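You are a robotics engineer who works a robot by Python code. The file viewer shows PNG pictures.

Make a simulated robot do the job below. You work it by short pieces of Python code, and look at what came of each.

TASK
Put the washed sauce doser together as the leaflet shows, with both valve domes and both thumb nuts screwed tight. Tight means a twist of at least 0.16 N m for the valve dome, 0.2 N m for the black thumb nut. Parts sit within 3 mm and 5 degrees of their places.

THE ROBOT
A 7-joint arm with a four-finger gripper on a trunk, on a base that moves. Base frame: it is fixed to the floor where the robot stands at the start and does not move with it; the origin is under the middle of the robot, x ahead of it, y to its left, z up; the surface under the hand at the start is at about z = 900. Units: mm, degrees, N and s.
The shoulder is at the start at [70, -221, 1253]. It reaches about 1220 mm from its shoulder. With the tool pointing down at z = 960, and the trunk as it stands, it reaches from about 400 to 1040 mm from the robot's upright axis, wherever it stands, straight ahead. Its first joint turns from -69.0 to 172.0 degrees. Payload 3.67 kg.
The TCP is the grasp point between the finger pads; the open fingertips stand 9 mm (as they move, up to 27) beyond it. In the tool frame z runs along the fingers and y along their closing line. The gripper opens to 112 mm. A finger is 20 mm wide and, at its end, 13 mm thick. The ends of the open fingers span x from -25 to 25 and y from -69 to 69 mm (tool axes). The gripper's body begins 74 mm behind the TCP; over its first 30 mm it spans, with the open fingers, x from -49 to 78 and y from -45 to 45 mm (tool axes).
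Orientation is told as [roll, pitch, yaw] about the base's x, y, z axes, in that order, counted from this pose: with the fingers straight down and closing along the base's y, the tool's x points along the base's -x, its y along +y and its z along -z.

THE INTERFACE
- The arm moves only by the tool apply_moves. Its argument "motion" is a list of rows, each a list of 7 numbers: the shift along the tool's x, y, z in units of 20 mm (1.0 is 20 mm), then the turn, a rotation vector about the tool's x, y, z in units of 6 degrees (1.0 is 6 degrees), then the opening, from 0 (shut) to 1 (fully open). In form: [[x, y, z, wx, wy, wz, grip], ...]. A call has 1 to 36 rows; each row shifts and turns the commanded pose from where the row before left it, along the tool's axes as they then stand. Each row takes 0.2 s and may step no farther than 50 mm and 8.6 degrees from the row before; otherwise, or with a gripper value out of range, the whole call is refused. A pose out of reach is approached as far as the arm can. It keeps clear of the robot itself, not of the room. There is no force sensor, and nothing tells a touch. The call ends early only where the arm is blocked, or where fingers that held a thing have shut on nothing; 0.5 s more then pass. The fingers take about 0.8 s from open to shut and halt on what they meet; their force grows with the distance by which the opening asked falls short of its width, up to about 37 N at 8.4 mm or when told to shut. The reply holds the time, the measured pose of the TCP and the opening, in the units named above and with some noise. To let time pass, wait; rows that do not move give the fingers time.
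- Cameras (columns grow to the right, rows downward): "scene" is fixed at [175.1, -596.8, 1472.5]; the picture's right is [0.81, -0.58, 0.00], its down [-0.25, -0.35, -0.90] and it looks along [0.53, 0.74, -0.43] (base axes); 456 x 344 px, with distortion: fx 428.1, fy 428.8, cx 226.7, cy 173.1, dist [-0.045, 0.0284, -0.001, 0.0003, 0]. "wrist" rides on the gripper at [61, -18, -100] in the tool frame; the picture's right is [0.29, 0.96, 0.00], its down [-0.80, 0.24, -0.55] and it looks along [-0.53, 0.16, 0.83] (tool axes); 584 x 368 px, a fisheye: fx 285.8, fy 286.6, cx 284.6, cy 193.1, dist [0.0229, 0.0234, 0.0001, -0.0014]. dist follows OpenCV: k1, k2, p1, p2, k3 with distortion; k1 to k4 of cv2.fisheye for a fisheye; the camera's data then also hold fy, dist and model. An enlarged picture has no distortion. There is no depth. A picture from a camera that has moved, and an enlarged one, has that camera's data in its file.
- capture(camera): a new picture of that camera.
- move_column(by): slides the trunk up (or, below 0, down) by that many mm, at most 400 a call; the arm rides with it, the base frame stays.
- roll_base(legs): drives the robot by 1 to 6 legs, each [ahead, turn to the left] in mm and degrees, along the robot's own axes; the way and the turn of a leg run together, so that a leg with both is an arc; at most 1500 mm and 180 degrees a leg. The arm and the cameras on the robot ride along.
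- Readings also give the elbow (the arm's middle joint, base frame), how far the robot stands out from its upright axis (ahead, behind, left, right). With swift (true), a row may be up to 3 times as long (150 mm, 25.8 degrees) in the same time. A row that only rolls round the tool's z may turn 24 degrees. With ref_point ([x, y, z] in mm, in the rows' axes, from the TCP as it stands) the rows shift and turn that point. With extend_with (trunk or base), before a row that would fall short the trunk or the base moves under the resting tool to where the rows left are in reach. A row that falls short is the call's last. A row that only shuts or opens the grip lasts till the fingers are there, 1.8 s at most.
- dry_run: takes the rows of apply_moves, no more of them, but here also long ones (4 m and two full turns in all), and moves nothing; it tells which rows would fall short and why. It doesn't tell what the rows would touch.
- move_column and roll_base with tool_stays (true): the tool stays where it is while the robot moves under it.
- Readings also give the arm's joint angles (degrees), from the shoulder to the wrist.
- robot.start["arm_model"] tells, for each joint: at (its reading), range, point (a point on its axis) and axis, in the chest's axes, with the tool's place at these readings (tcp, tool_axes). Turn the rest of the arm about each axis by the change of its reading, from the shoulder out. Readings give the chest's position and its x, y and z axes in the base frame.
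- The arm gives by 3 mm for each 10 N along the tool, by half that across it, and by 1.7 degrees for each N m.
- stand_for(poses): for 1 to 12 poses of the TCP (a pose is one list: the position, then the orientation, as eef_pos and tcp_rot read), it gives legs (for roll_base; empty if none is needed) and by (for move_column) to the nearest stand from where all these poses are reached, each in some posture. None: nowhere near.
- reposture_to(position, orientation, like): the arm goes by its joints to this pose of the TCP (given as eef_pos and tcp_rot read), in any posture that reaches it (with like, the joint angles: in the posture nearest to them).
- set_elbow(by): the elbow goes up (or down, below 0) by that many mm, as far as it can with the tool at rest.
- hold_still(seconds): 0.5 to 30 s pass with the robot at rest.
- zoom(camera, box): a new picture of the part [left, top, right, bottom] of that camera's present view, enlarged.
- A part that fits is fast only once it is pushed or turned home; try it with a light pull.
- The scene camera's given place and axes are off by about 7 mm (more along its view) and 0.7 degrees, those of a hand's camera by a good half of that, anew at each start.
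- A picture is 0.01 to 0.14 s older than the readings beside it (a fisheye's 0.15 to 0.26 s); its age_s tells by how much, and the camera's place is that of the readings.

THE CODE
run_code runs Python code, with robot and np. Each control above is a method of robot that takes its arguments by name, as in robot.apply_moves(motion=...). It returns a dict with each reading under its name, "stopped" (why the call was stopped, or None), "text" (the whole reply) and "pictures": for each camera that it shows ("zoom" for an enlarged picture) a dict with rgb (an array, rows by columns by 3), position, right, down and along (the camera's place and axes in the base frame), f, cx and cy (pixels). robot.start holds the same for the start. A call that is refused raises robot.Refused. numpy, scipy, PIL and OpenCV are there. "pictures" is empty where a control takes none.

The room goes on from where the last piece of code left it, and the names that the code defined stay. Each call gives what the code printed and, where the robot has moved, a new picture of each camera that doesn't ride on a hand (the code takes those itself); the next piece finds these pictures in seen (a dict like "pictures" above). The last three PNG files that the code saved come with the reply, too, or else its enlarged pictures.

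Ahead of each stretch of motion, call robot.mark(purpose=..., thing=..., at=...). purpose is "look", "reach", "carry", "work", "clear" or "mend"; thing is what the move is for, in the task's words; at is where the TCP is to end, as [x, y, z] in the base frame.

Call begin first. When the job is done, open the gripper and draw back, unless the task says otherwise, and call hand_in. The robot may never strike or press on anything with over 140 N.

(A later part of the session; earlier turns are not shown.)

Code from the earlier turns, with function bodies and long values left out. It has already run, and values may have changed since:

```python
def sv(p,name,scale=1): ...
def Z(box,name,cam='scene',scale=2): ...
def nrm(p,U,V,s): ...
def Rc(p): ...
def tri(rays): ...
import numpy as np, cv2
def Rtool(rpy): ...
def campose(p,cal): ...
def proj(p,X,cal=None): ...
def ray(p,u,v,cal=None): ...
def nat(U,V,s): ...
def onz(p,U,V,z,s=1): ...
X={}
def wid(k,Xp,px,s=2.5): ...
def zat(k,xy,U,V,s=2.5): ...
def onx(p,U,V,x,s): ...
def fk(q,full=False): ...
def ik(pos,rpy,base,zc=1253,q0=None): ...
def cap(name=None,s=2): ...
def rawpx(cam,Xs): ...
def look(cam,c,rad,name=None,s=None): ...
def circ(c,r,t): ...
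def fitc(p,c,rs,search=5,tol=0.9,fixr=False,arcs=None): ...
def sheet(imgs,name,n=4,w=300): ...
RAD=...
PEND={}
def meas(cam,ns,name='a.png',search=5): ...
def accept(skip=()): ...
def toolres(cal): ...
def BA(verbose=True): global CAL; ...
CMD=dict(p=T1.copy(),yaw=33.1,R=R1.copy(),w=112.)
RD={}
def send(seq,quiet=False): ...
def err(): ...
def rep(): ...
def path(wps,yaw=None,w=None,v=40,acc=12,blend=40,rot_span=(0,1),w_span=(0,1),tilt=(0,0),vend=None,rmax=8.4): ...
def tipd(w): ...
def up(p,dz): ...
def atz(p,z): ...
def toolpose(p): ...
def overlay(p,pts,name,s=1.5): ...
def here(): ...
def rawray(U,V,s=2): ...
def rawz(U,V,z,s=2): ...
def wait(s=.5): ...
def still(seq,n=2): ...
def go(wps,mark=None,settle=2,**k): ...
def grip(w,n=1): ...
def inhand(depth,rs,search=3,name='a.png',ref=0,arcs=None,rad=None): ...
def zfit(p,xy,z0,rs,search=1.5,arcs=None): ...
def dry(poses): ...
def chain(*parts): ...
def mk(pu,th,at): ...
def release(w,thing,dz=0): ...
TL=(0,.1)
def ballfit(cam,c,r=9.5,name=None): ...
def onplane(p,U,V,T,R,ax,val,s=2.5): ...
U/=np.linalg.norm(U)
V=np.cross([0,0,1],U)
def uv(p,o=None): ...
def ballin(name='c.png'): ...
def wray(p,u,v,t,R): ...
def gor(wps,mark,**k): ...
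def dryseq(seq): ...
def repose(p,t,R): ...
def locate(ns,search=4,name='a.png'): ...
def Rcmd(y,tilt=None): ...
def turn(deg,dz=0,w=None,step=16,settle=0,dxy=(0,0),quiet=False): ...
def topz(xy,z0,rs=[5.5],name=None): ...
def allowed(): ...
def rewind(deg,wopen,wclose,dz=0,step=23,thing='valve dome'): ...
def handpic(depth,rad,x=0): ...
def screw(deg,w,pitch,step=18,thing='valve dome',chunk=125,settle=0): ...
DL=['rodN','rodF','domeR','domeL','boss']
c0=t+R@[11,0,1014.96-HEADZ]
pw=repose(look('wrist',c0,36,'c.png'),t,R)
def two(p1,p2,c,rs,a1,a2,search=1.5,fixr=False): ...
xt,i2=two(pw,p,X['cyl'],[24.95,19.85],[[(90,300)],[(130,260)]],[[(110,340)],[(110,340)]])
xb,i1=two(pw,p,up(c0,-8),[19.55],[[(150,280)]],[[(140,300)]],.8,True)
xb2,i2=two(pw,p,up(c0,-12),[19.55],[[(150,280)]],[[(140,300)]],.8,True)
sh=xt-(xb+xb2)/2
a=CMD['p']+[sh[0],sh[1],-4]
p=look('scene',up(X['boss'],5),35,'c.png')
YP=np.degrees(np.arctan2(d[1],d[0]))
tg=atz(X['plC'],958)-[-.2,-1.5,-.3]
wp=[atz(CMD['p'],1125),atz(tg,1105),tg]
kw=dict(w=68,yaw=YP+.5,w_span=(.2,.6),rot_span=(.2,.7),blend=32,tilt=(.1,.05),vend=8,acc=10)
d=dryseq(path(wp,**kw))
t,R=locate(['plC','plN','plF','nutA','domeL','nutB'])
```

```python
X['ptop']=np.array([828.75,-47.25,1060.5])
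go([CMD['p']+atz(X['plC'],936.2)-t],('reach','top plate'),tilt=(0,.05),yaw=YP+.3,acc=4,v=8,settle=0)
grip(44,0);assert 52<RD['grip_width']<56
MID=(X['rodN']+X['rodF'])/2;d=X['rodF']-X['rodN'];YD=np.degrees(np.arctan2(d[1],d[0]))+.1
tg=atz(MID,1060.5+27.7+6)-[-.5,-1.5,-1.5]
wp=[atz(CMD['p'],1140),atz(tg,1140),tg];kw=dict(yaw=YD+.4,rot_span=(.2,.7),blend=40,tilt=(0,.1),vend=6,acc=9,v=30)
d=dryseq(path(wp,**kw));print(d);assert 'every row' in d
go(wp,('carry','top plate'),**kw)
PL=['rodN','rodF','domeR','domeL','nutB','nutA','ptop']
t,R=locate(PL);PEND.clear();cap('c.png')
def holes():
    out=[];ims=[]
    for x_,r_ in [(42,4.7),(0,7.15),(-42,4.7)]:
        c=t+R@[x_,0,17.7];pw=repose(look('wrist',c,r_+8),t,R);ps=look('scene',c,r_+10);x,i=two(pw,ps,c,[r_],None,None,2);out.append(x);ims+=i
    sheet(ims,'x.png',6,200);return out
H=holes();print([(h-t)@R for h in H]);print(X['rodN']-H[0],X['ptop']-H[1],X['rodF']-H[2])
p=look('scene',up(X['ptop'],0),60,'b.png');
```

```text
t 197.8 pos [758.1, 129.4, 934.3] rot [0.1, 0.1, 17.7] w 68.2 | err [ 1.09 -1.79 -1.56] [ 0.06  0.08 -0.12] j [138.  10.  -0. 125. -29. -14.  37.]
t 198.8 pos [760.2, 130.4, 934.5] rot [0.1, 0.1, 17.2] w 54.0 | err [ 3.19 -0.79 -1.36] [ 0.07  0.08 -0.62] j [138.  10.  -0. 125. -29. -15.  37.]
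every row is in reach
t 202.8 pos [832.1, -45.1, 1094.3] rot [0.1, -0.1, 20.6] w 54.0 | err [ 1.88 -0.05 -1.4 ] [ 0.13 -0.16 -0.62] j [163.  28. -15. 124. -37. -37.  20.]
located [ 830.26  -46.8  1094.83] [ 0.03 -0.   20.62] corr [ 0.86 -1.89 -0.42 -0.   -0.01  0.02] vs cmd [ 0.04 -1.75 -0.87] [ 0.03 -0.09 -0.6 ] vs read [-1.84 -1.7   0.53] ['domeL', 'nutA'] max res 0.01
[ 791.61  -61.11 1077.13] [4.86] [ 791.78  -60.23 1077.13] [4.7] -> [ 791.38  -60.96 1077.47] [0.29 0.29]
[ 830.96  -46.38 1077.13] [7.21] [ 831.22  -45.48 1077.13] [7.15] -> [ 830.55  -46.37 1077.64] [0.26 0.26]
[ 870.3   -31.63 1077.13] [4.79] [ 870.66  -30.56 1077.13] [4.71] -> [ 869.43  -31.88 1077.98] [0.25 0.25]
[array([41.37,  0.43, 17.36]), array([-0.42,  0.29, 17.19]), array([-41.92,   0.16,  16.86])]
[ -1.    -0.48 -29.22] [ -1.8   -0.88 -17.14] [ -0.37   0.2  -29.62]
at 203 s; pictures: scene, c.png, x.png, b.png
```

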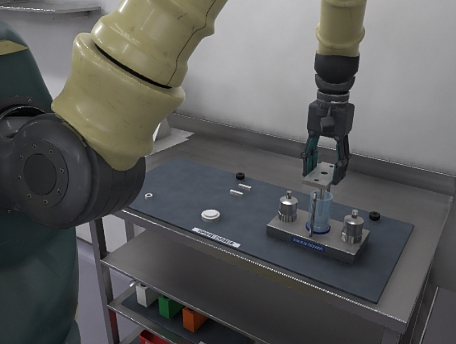

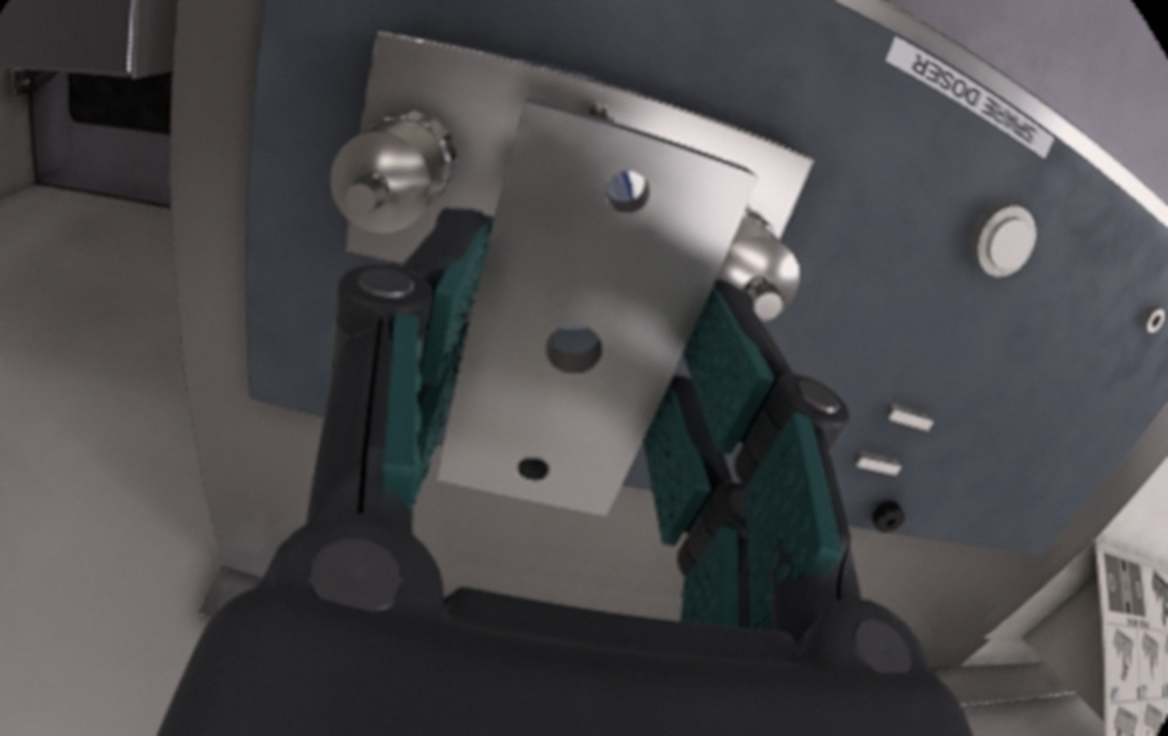

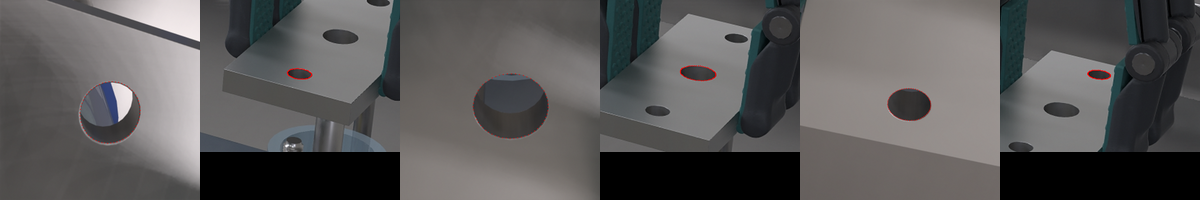

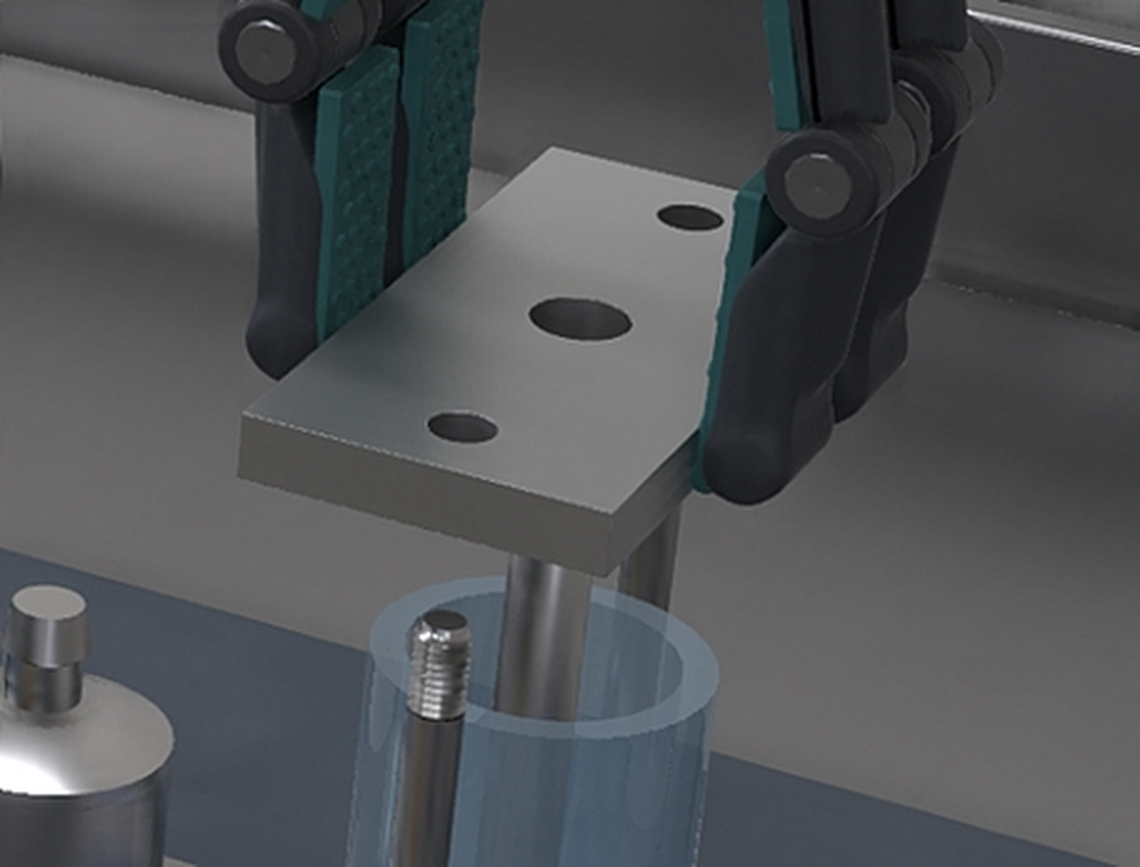

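```python
a=CMD['p']+[-.9,-.55,-3]
go([a,up(a,-14.3)],('carry','top plate'),tilt=(0,.1),acc=2.5,v=4,blend=1)
t,R=locate(PL);PEND.clear();H=holes();print([(h-t)@R for h in H]);print(X['rodN']-H[0],X['ptop']-H[1],X['rodF']-H[2])
look('wrist',up(X['rodN'],6),12,'c.png');p=look('scene',up(X['ptop'],-10),60,'b.png');
```

```text
t 204.6 pos [829.5, -47.3, 1076.0] rot [0.1, -0.1, 20.6] w 54.0 | err [ 0.18 -1.7  -2.4 ] [ 0.13 -0.16 -0.62] j [162.  28. -15. 124. -37. -35.  20.]
located [ 829.61  -47.43 1076.78] [ 0.02 -0.09 20.68] corr [-1.46 -0.08 -0.34  0.08 -0.08 -0.02] vs cmd [ 0.29 -1.83 -1.62] [ 0.05 -0.18 -0.54] vs read [ 0.11 -0.13  0.78] ['domeL', 'nutA', 'ptop'] max res 0.07
[ 791.01  -61.75 1059.01] [4.86] [ 791.67  -61.12 1059.01] [4.72] -> [ 790.9   -61.84 1059.54] [0.04 0.04]
[ 830.35  -47.   1059.08] [7.17] [ 830.89  -46.54 1059.08] [7.17] -> [ 830.12  -47.18 1059.56] [0. 0.]
[ 869.66  -32.21 1059.14] [4.8] [ 870.24  -31.71 1059.14] [4.69] -> [ 869.22  -32.51 1059.73] [0.03 0.03]
[array([41.33,  0.18, 17.17]), array([-0.55,  0.05, 17.22]), array([-42.31,  -0.03,  17.12])]
[ -0.52   0.41 -11.29] [-1.37 -0.07  0.94] [ -0.17   0.83 -11.37]
at 205 s; pictures: scene, x.png, c.png, b.png
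```

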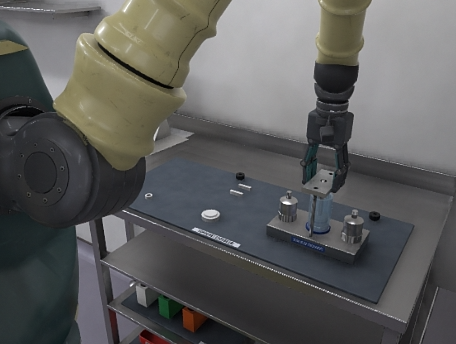

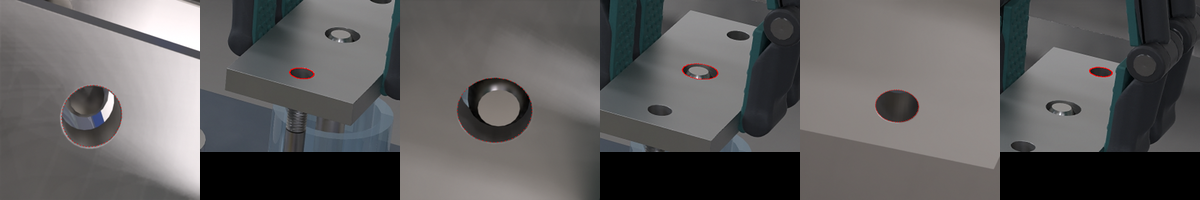

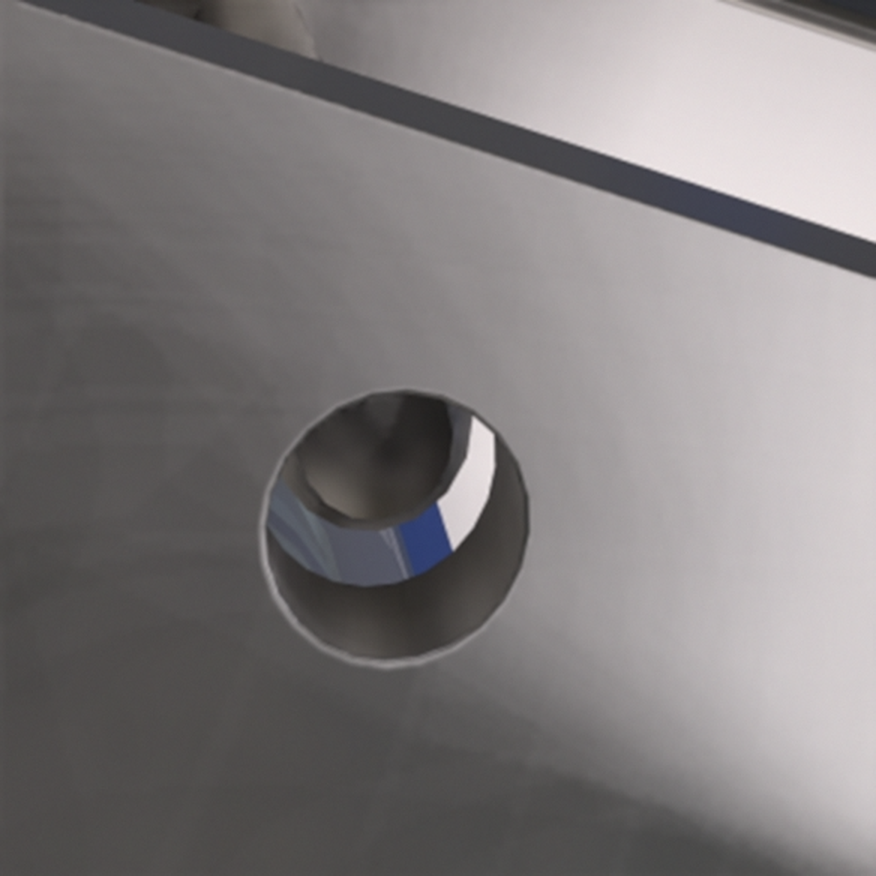

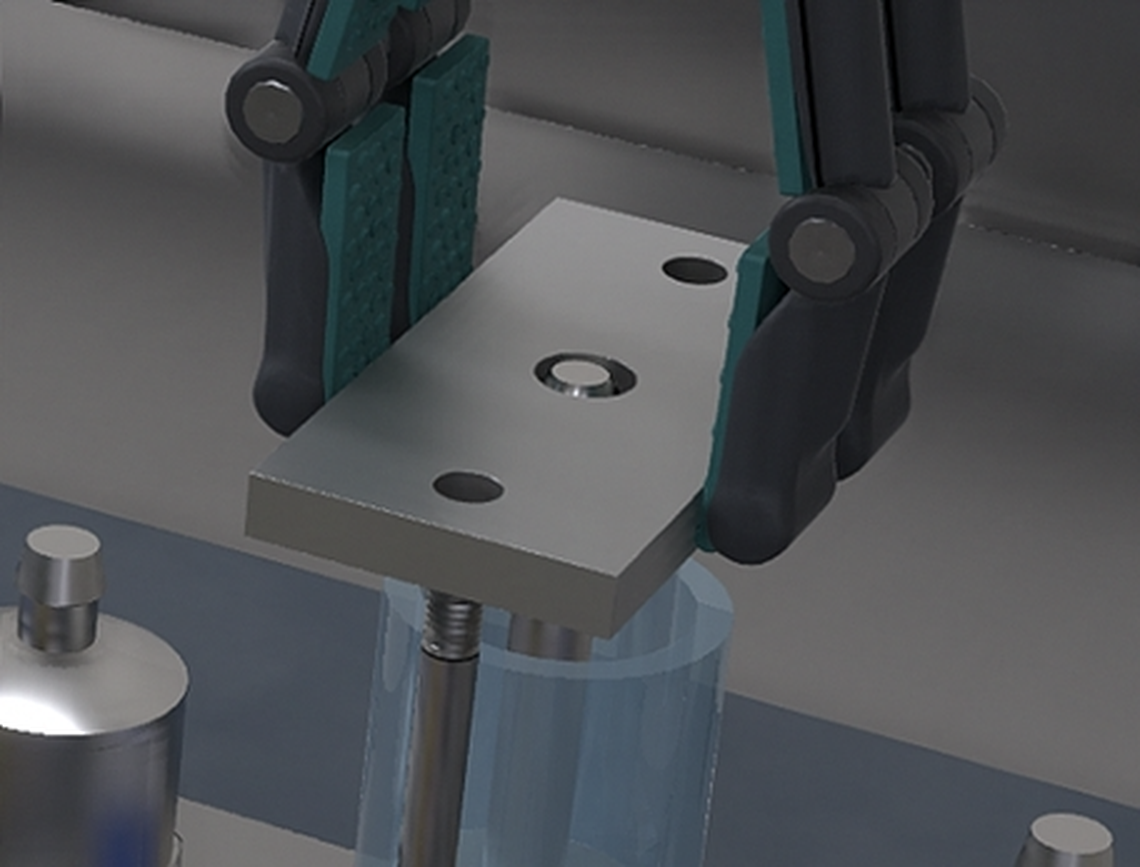

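```python
a=CMD['p']+[-.25,.4,-1]
go([a,up(a,-7)],('carry','top plate'),tilt=(0,.1),acc=2,v=3,blend=.5,yaw=CMD['yaw']+.15,settle=0)
assert err()[0][2]<1
go([up(CMD['p'],-17.2-2.2)],('carry','top plate'),tilt=(0,.1),acc=3,v=5,vend=2)
t,R=locate(PL);PEND.clear();print('plate top',t+R@[-.55,0,17.2])
p=look('scene',up(X['ptop'],-25),60,'b.png');
```

```text
t 205.5 pos [830.4, -46.6, 1068.5] rot [0.1, -0.1, 21.2] w 54.0 | err [ 1.33 -1.4  -1.9 ] [ 0.13 -0.16 -0.17] j [161.  28. -15. 124. -38. -34.  20.]
t 207.2 pos [828.1, -44.9, 1060.7] rot [-0.4, -0.1, 21.1] w 54.0 | err [-0.97  0.3   9.7 ] [-0.34 -0.34 -0.27] j [159.  28. -15. 124. -39. -33.  21.]
located [ 828.56  -46.16 1061.38] [-0.37 -0.07 21.15] corr [-0.89  0.41  0.3   0.05  0.01  0.03] vs cmd [-0.51 -0.96 10.38] [-0.33 -0.3  -0.22] vs read [ 0.46 -1.26  0.68] ['rodN', 'domeL', 'nutA', 'ptop'] max res 0.44
plate top [ 829.14  -46.06 1044.19]
at 207 s; pictures: scene, a.png, b.png
```

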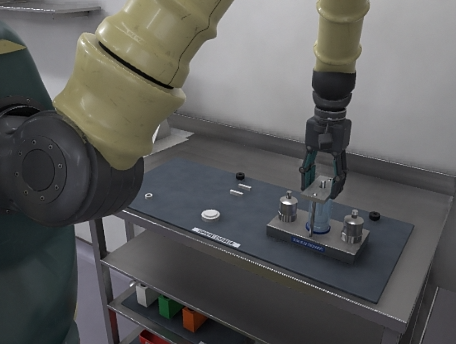

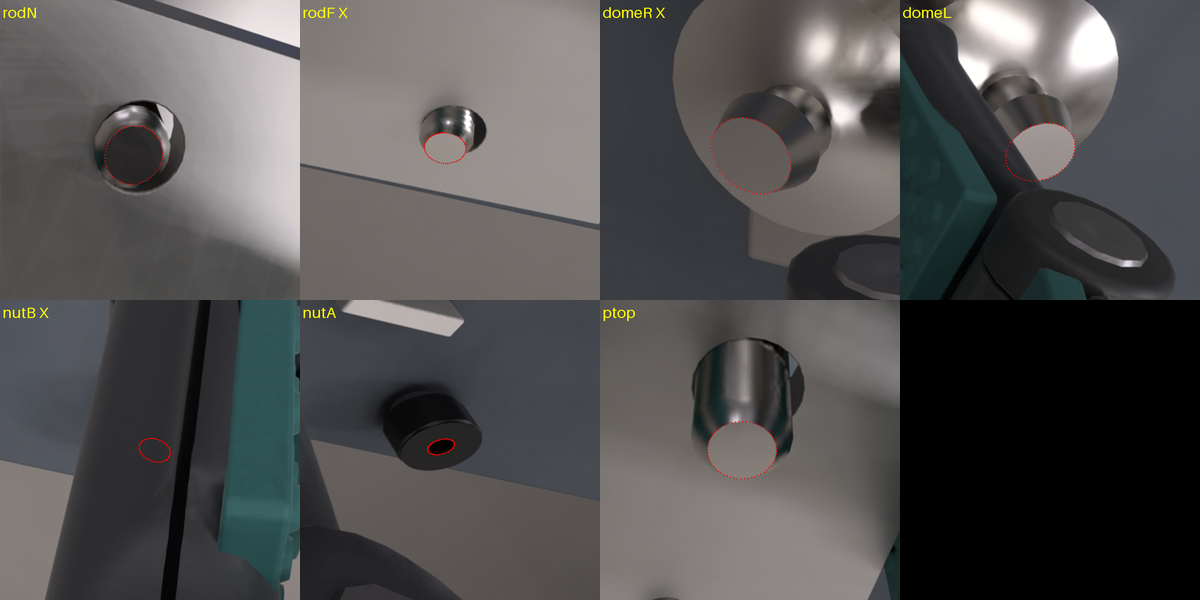

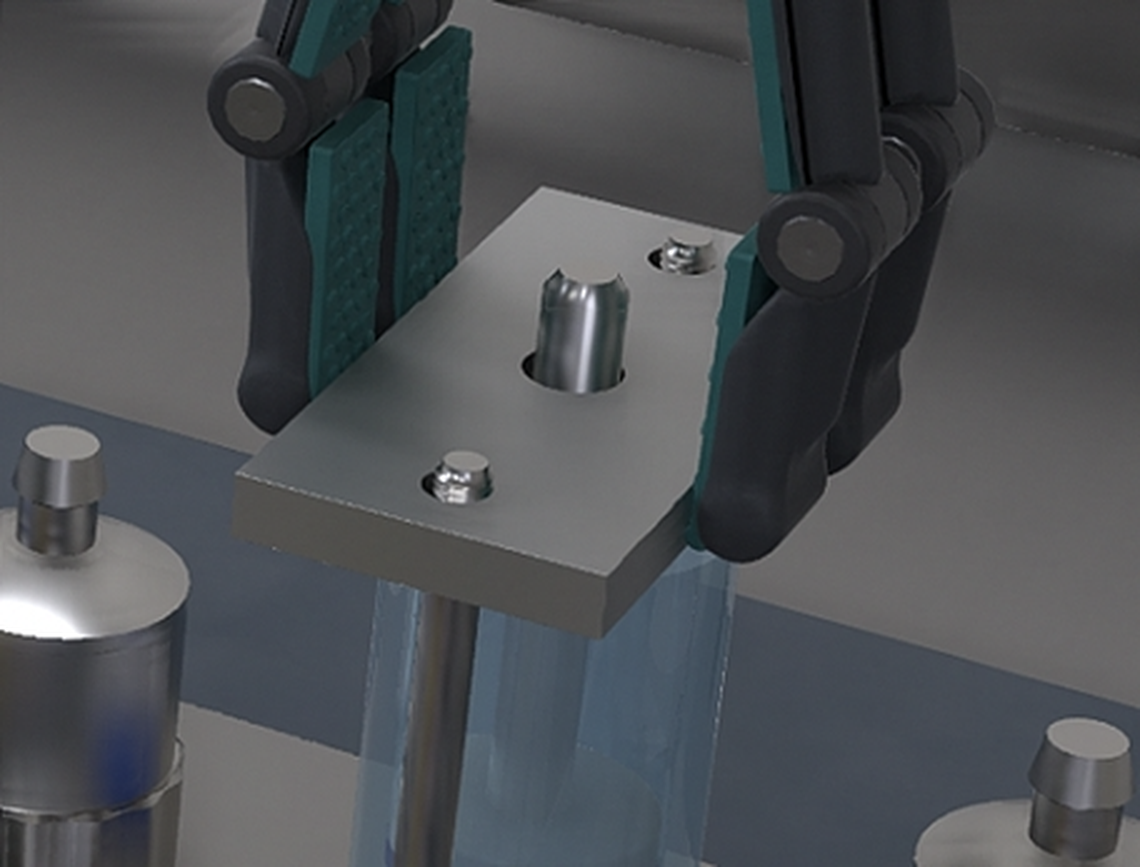

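```python
a=up(CMD['p'],6);b=up(CMD['p'],12.5);c=b+[.25,-.45,0]
mk('mend','top plate',c);send(still([(q,CMD['R'],CMD['w'],CMD['yaw']) for q in (a,b,c)]))
t,R=locate(['rodN','rodF','domeR','domeL','nutA']);PEND.clear();H=holes();print([(h-t)@R for h in H]);print(X['rodN']-H[0],X['ptop']-H[1],X['rodF']-H[2])
```

```text
t 208.4 pos [830.7, -46.0, 1062.1] rot [0.0, 0.0, 21.1] w 54.0 | err [ 1.38 -0.35 -1.4 ] [-0.   -0.1  -0.27] j [160.  28. -15. 124. -38. -34.  20.]
located [ 829.02  -46.62 1063.29] [-0.13 -0.21 21.25] corr [-0.57  0.32  0.11 -0.02 -0.31  0.01] vs cmd [-0.3  -0.96 -0.21] [-0.04 -0.35 -0.12] vs read [-1.68 -0.62  1.19] ['rodF', 'domeL', 'nutA'] max res 0.08
[ 790.67  -61.21 1045.43] [4.78] [ 791.2   -61.7  1045.43] [4.78] -> [ 790.86  -61.52 1045.55] [0.36 0.36]
[ 829.81  -46.22 1045.59] [7.22] [ 830.09  -46.84 1045.59] [7.17] -> [ 830.11  -46.4  1045.43] [0.32 0.32]
[ 869.01  -31.06 1045.75] [4.82] [ 868.91  -31.99 1045.75] [4.77] -> [ 869.86  -30.86 1044.99] [0.29 0.29]
[array([41.03, -0.02, 17.59]), array([-1.02, -0.15, 17.86]), array([-43.7 ,  -0.07,  18.47])]
[-0.48  0.09  2.7 ] [-1.36 -0.85 15.07] [-0.8  -0.81  3.37]
at 208 s; pictures: scene, a.png, x.png
```

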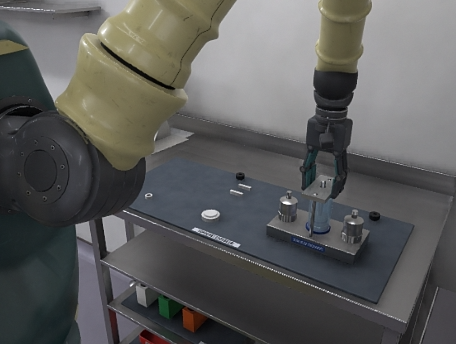

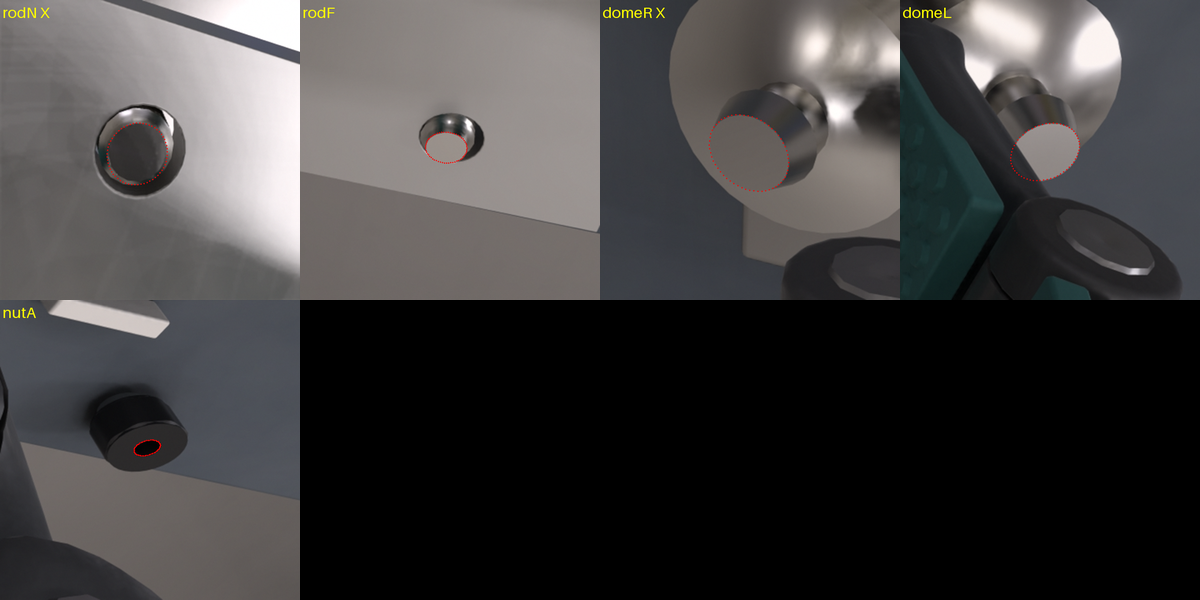

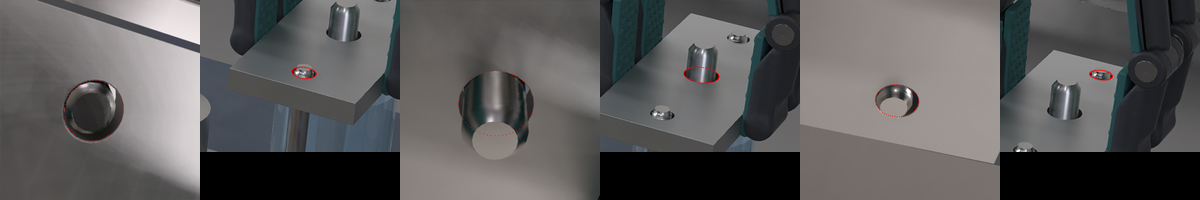

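```python
a=CMD['p']-.25*U-.15*V
mk('carry','top plate',up(a,-12));send(still([(q,CMD['R'],CMD['w'],CMD['yaw']) for q in (a,up(a,-1.5),up(a,-3.2),up(a,-5))],0))
if err()[0][2]<0:
    go([up(CMD['p'],-6.7-2)],('carry','top plate'),tilt=(0,.1),acc=3,v=3)
t,R=locate(['rodN','rodF','domeR','domeL','nutA']);PEND.clear();print('plate top',t+R@[-.55,0,17.2])
p=look('scene',up(X['ptop'],-25),60,'b.png');
```

```text
t 209.4 pos [830.5, -48.0, 1056.9] rot [0.0, 0.1, 21.1] w 54.0 | err [ 1.36 -2.12 -1.6 ] [-0.04 -0.01 -0.27] j [160.  28. -15. 124. -38. -33.  20.]
t 210.6 pos [829.3, -46.3, 1051.1] rot [0.1, 0.0, 21.1] w 54.0 | err [ 0.16 -0.42  1.3 ] [ 0.09 -0.06 -0.27] j [159.  28. -15. 124. -38. -32.  21.]
located [ 828.14  -47.28 1052.42] [ 0.11  0.19 21.06] corr [-1.81 -0.42  0.74 -0.04  0.2  -0.09] vs cmd [-1.   -1.4   2.62] [ 0.03  0.11 -0.31] vs read [-1.16 -0.98  1.32] ['rodN', 'rodF', 'nutA'] max res 0.13
plate top [ 828.59  -47.07 1035.22]
at 211 s; pictures: scene, a.png, b.png
```

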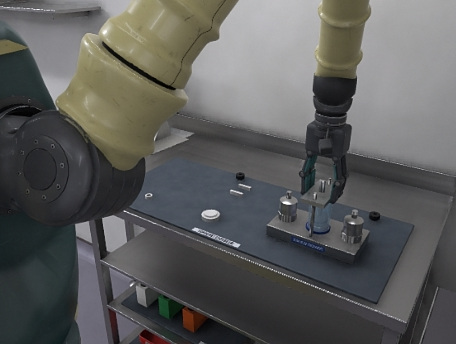

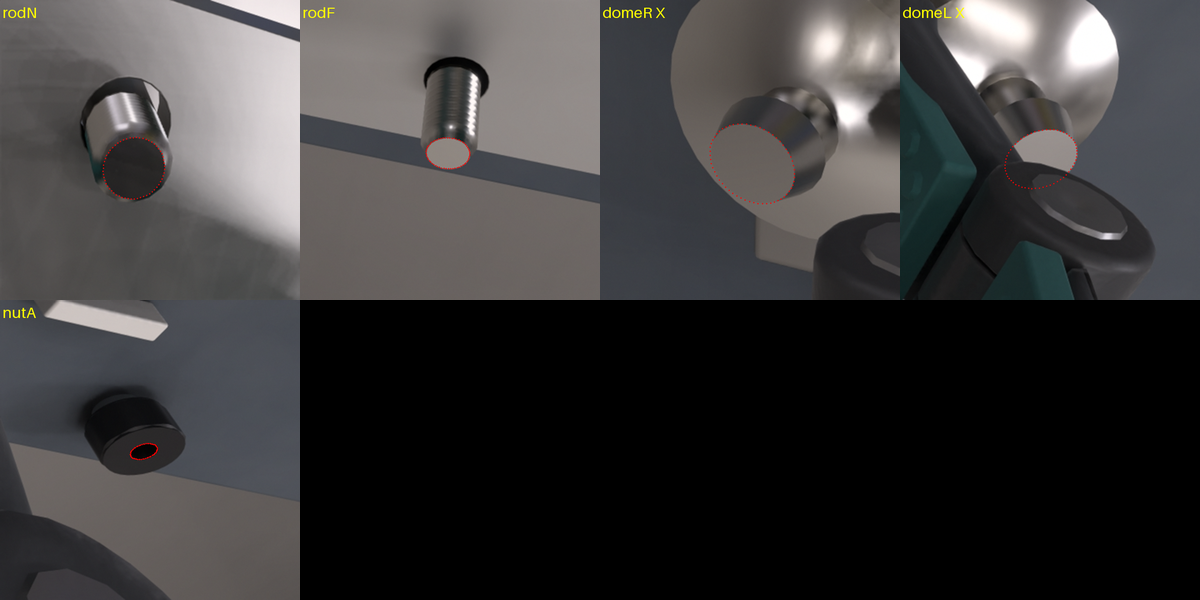

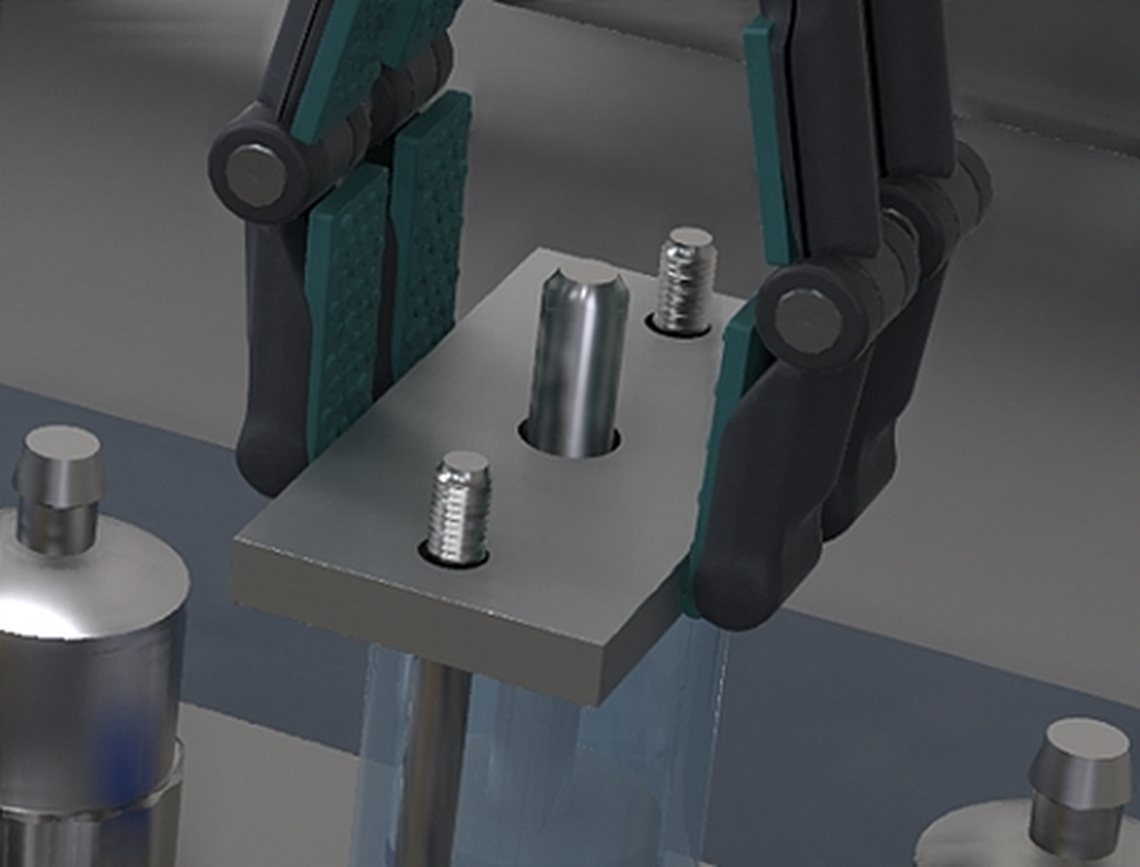

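```python
release(64,'top plate',2.5)
tg=atz(X['nutB'],962)-[-.3,-2,0]
wp=[atz(CMD['p'],1120),atz(tg,1110),tg];kw=dict(w=40,yaw=112,w_span=(.3,.7),rot_span=(.17,.92),blend=30,tilt=TL,vend=8,acc=10)
d=dryseq(path(wp,**kw));print(d);assert 'every row' in d
go(wp,('reach','thumb nut'),**kw)
h=inhand(962-925.6,[4.25],name='c.png',rad=20);print(X['nutB'])
p=look('scene',up(X['ptop'],-25),60,'b.png');q,im=zfit(p,MID,1034.4,[7.15],arcs=[[(110,330)]])
meas('scene',['ptop','rodN','rodF','domeL','domeR'],'a.png',2);PEND.clear()
```

```text
t 211.3 pos [830.8, -47.3, 1050.9] rot [0.2, 0.0, 21.2] w 63.6 | err [ 1.66 -1.42 -1.4 ] [ 0.19 -0.03 -0.17] j [159.  28. -15. 124. -38. -32.  20.]
every row is in reach
t 215.6 pos [1011.7, -71.5, 960.1] rot [0.3, 0.1, 111.4] w 40.7 | err [ 1.14 -2.66 -1.9 ] [-0.2   0.14 -0.6 ] j [139.  52.   7.  98. -60. -51. -65.]
in hand: at given depth [-1.6  -0.48 36.4 ] r [4.32] inl 1.01 | by size [-0.53 -0.79 34.23]
[1010.26  -70.84  925.78]
zfit [ 829.71  -46.54 1033.84] side 0.02 r [7.17] inl 0.75
ptop [ 828.72  -47.37 1060.5 ] d [-0.03 -0.12] r [3.97] rms 0.07 inl 0.56
rodN [ 790.81  -61.86 1048.25] d [ 0.43 -0.43] r [2.93] rms 0.09 inl 0.43
rodF [ 868.89  -31.83 1048.36] d [-0.17 -0.16] r [2.97] rms 0.08 inl 0.86
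domeL [ 801.76   25.66 1009.75] d [0.08 0.2 ] r [5.49] rms 0.07 inl 0.97
domeR [ 857.94 -119.5  1009.56] d [0.26 0.05] r [5.49] rms 0.06 inl 0.95
at 216 s; pictures: scene, c.png, b.png, a.png
```

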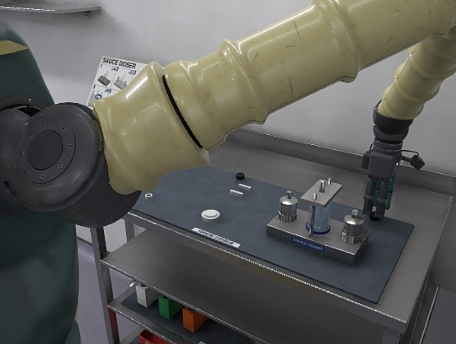

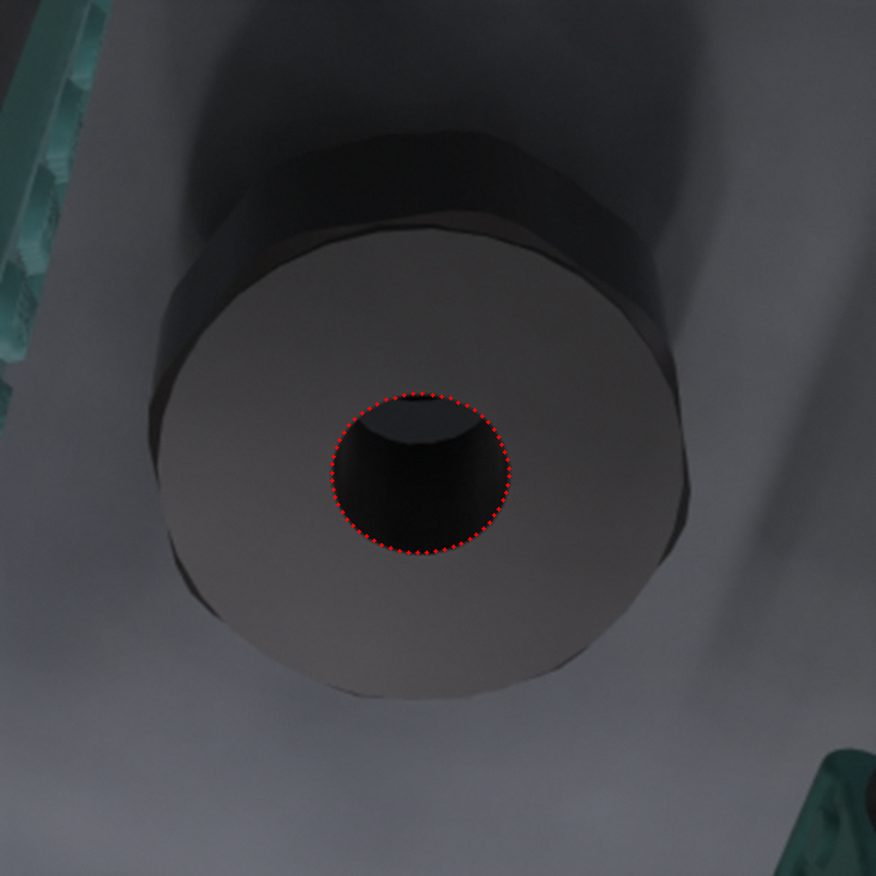

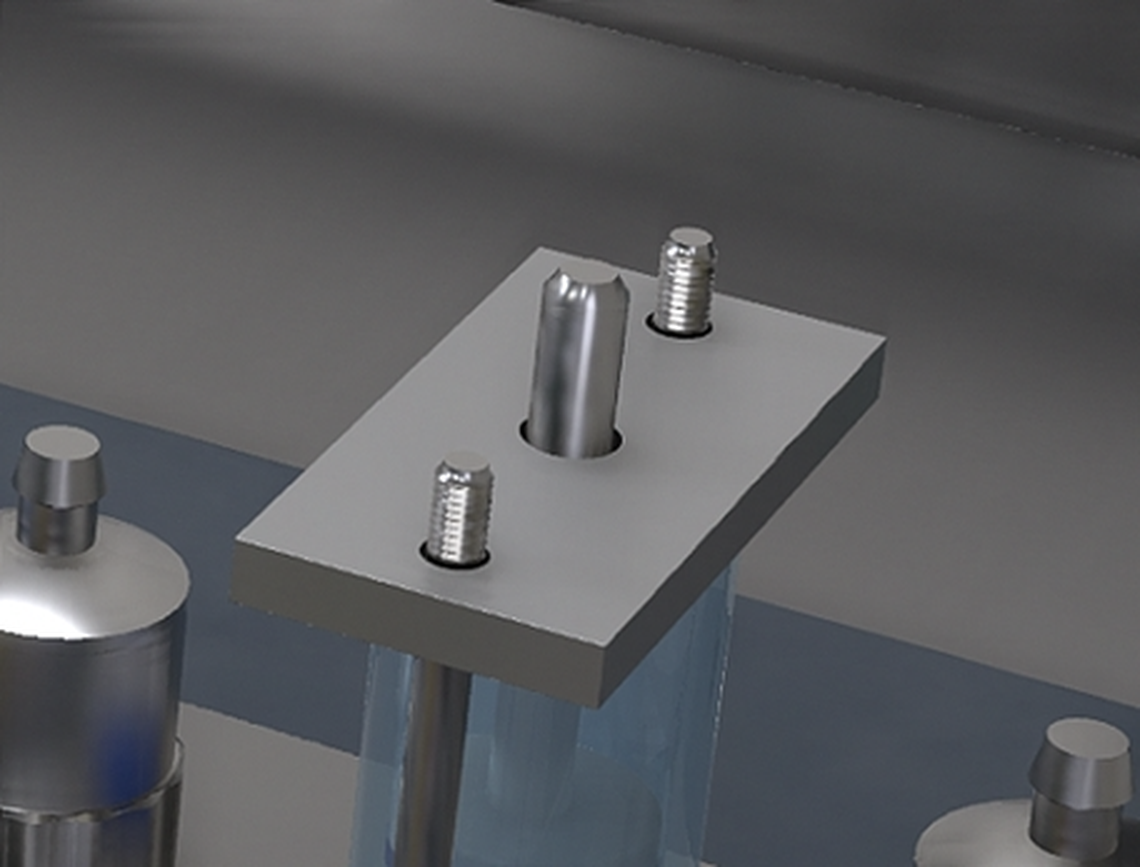

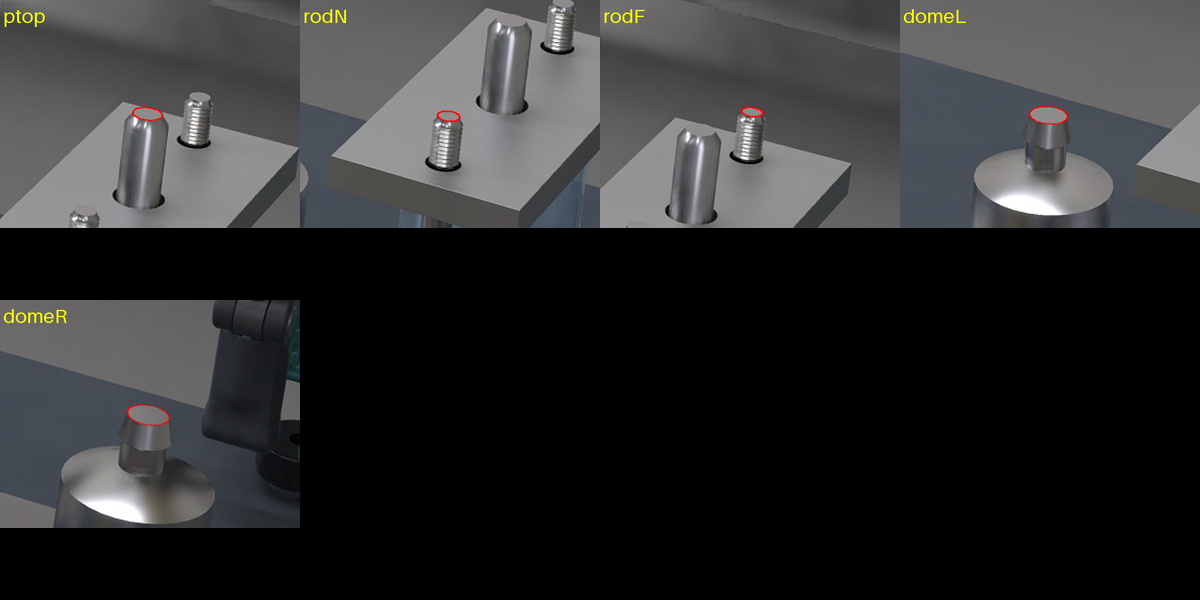

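```python
print(RD['elbow'])
t,R=locate(['nutB','nutA','domeR','domeL','rodF','ptop']);PEND.clear();print((X['nutB']-t)@R)
pw=repose(look('wrist',X['nutB'],20),t,R);f=fitc(pw,X['nutB'],[12.5,4.27],1,tol=.5);print(f['c'],f['r'],f['inl']);NR=list(f['r'])
go([CMD['p']+up(X['nutB'],17.5)-t],('reach','thumb nut'),tilt=(.15,0),acc=4,v=8,settle=0)
grip(16,1)
h=inhand(17.5,NR,name='c.png',rad=18);look('scene',X['nutB'],35,'b.png');
```

```text
[724.5, -321.5, 1472.1]
located [1010.28  -72.03  961.25] [  0.32   0.04 111.38] corr [-0.66 -1.38  0.76 -0.    0.02  0.02] vs cmd [-0.28 -3.2  -0.75] [-0.16  0.18 -0.62] vs read [-1.42 -0.53  1.15] ['nutB', 'domeR'] max res 0.00
[-1.15 -0.61 35.47]
[1010.25  -70.83  925.78] [12.71  4.29] 0.8708333333333333
t 216.9 pos [1011.5, -69.6, 942.9] rot [0.0, -0.3, 111.7] w 40.7 | err [ 0.96 -1.96 -1.13] [ 0.13  0.11 -0.3 ] j [137.  52.   7.  97. -60. -49. -66.]
t 218.2 pos [1011.5, -69.9, 943.4] rot [-0.3, 0.1, 111.8] w 24.9 | err [ 0.96 -2.26 -0.63] [-0.13 -0.32 -0.2 ] j [138.  52.   7.  98. -61. -49. -65.]
in hand: at given depth [ 0.71 -0.11 17.5 ] r [12.67  4.28] inl 0.76 | by size [ 0.48 -0.04 17.92]
at 218 s; pictures: scene, a.png, c.png, b.png
```

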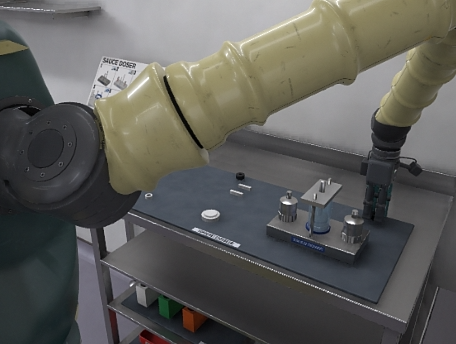

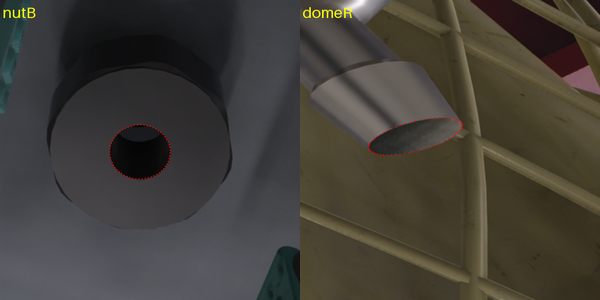

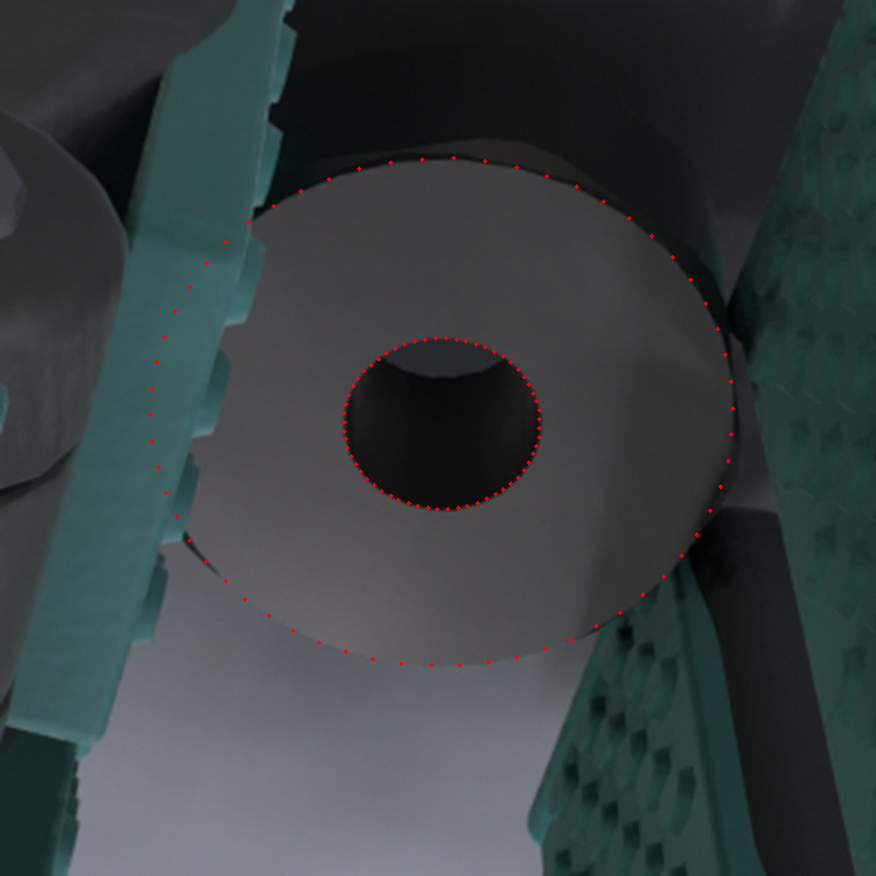

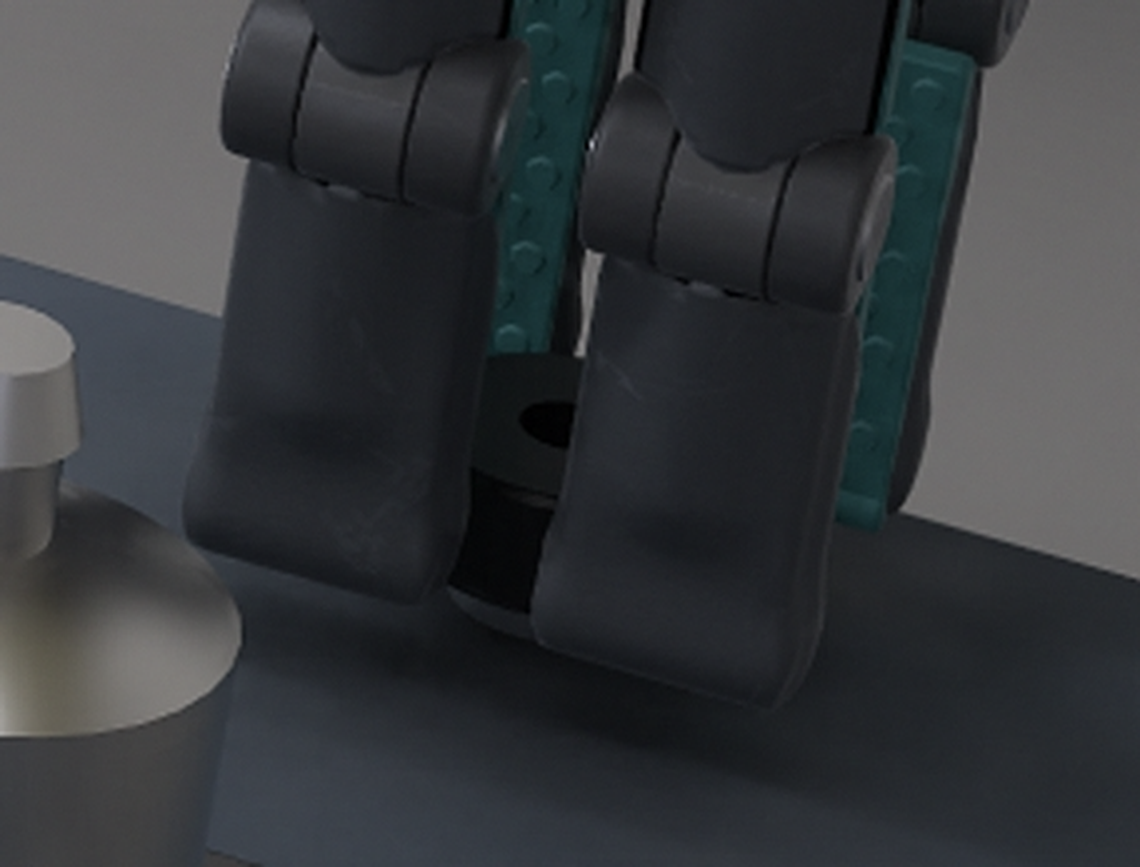

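```python
tg=atz(X['rodF'],1048.3+35+5)-.5*U-[.4,-1.5,-.3]
wp=[atz(CMD['p'],1135),atz(tg,1135),tg];kw=dict(yaw=YD+185,rot_span=(.08,.88),blend=45,tilt=TL,vend=6,acc=10)
d=dryseq(path(wp,**kw));print(d);assert 'every row' in d
go(wp,('carry','thumb nut'),settle=3,**kw);print(allowed(),RD['elbow'])
X['plH']=atz(MID,1034.1)
NL=['rodN','rodF','ptop','domeR','domeL','nutA','ring2']
t,R=locate(NL);PEND.clear();h=inhand(17.8,NR,name='c.png',rad=18);print(X['rodF']-(t+R@(h+[0,0,17])))
p=look('scene',up(X['rodF'],8),35,'b.png');
```

```text
every row is in reach
t 222.7 pos [868.7, -31.7, 1088.2] rot [-0.1, -0.2, -154.8] w 24.9 | err [ 0.51 -1.35 -0.4 ] [ 0.    0.12 -0.62] j [ 159.   64.   13.  119.  -72.  -70. -139.]
[360.0, -30.0] [654.5, -433.1, 1464.0]
located [ 867.15  -33.04 1088.17] [   0.05    0.06 -154.74] corr [ 0.85 -1.57  1.23 -0.06 -0.1  -0.11] vs cmd [-1.04 -2.69 -0.43] [-0.02 -0.18 -0.56] vs read [-1.55 -1.34 -0.03] ['ptop', 'domeL'] max res 0.04
in hand: at given depth [ 0.59 -0.07 17.8 ] r [12.73  4.31] inl 0.56 | by size [ 0.69 -0.1  17.62]
[ 1.28  0.99 -5.19]
at 223 s; pictures: scene, a.png, c.png, b.png
```

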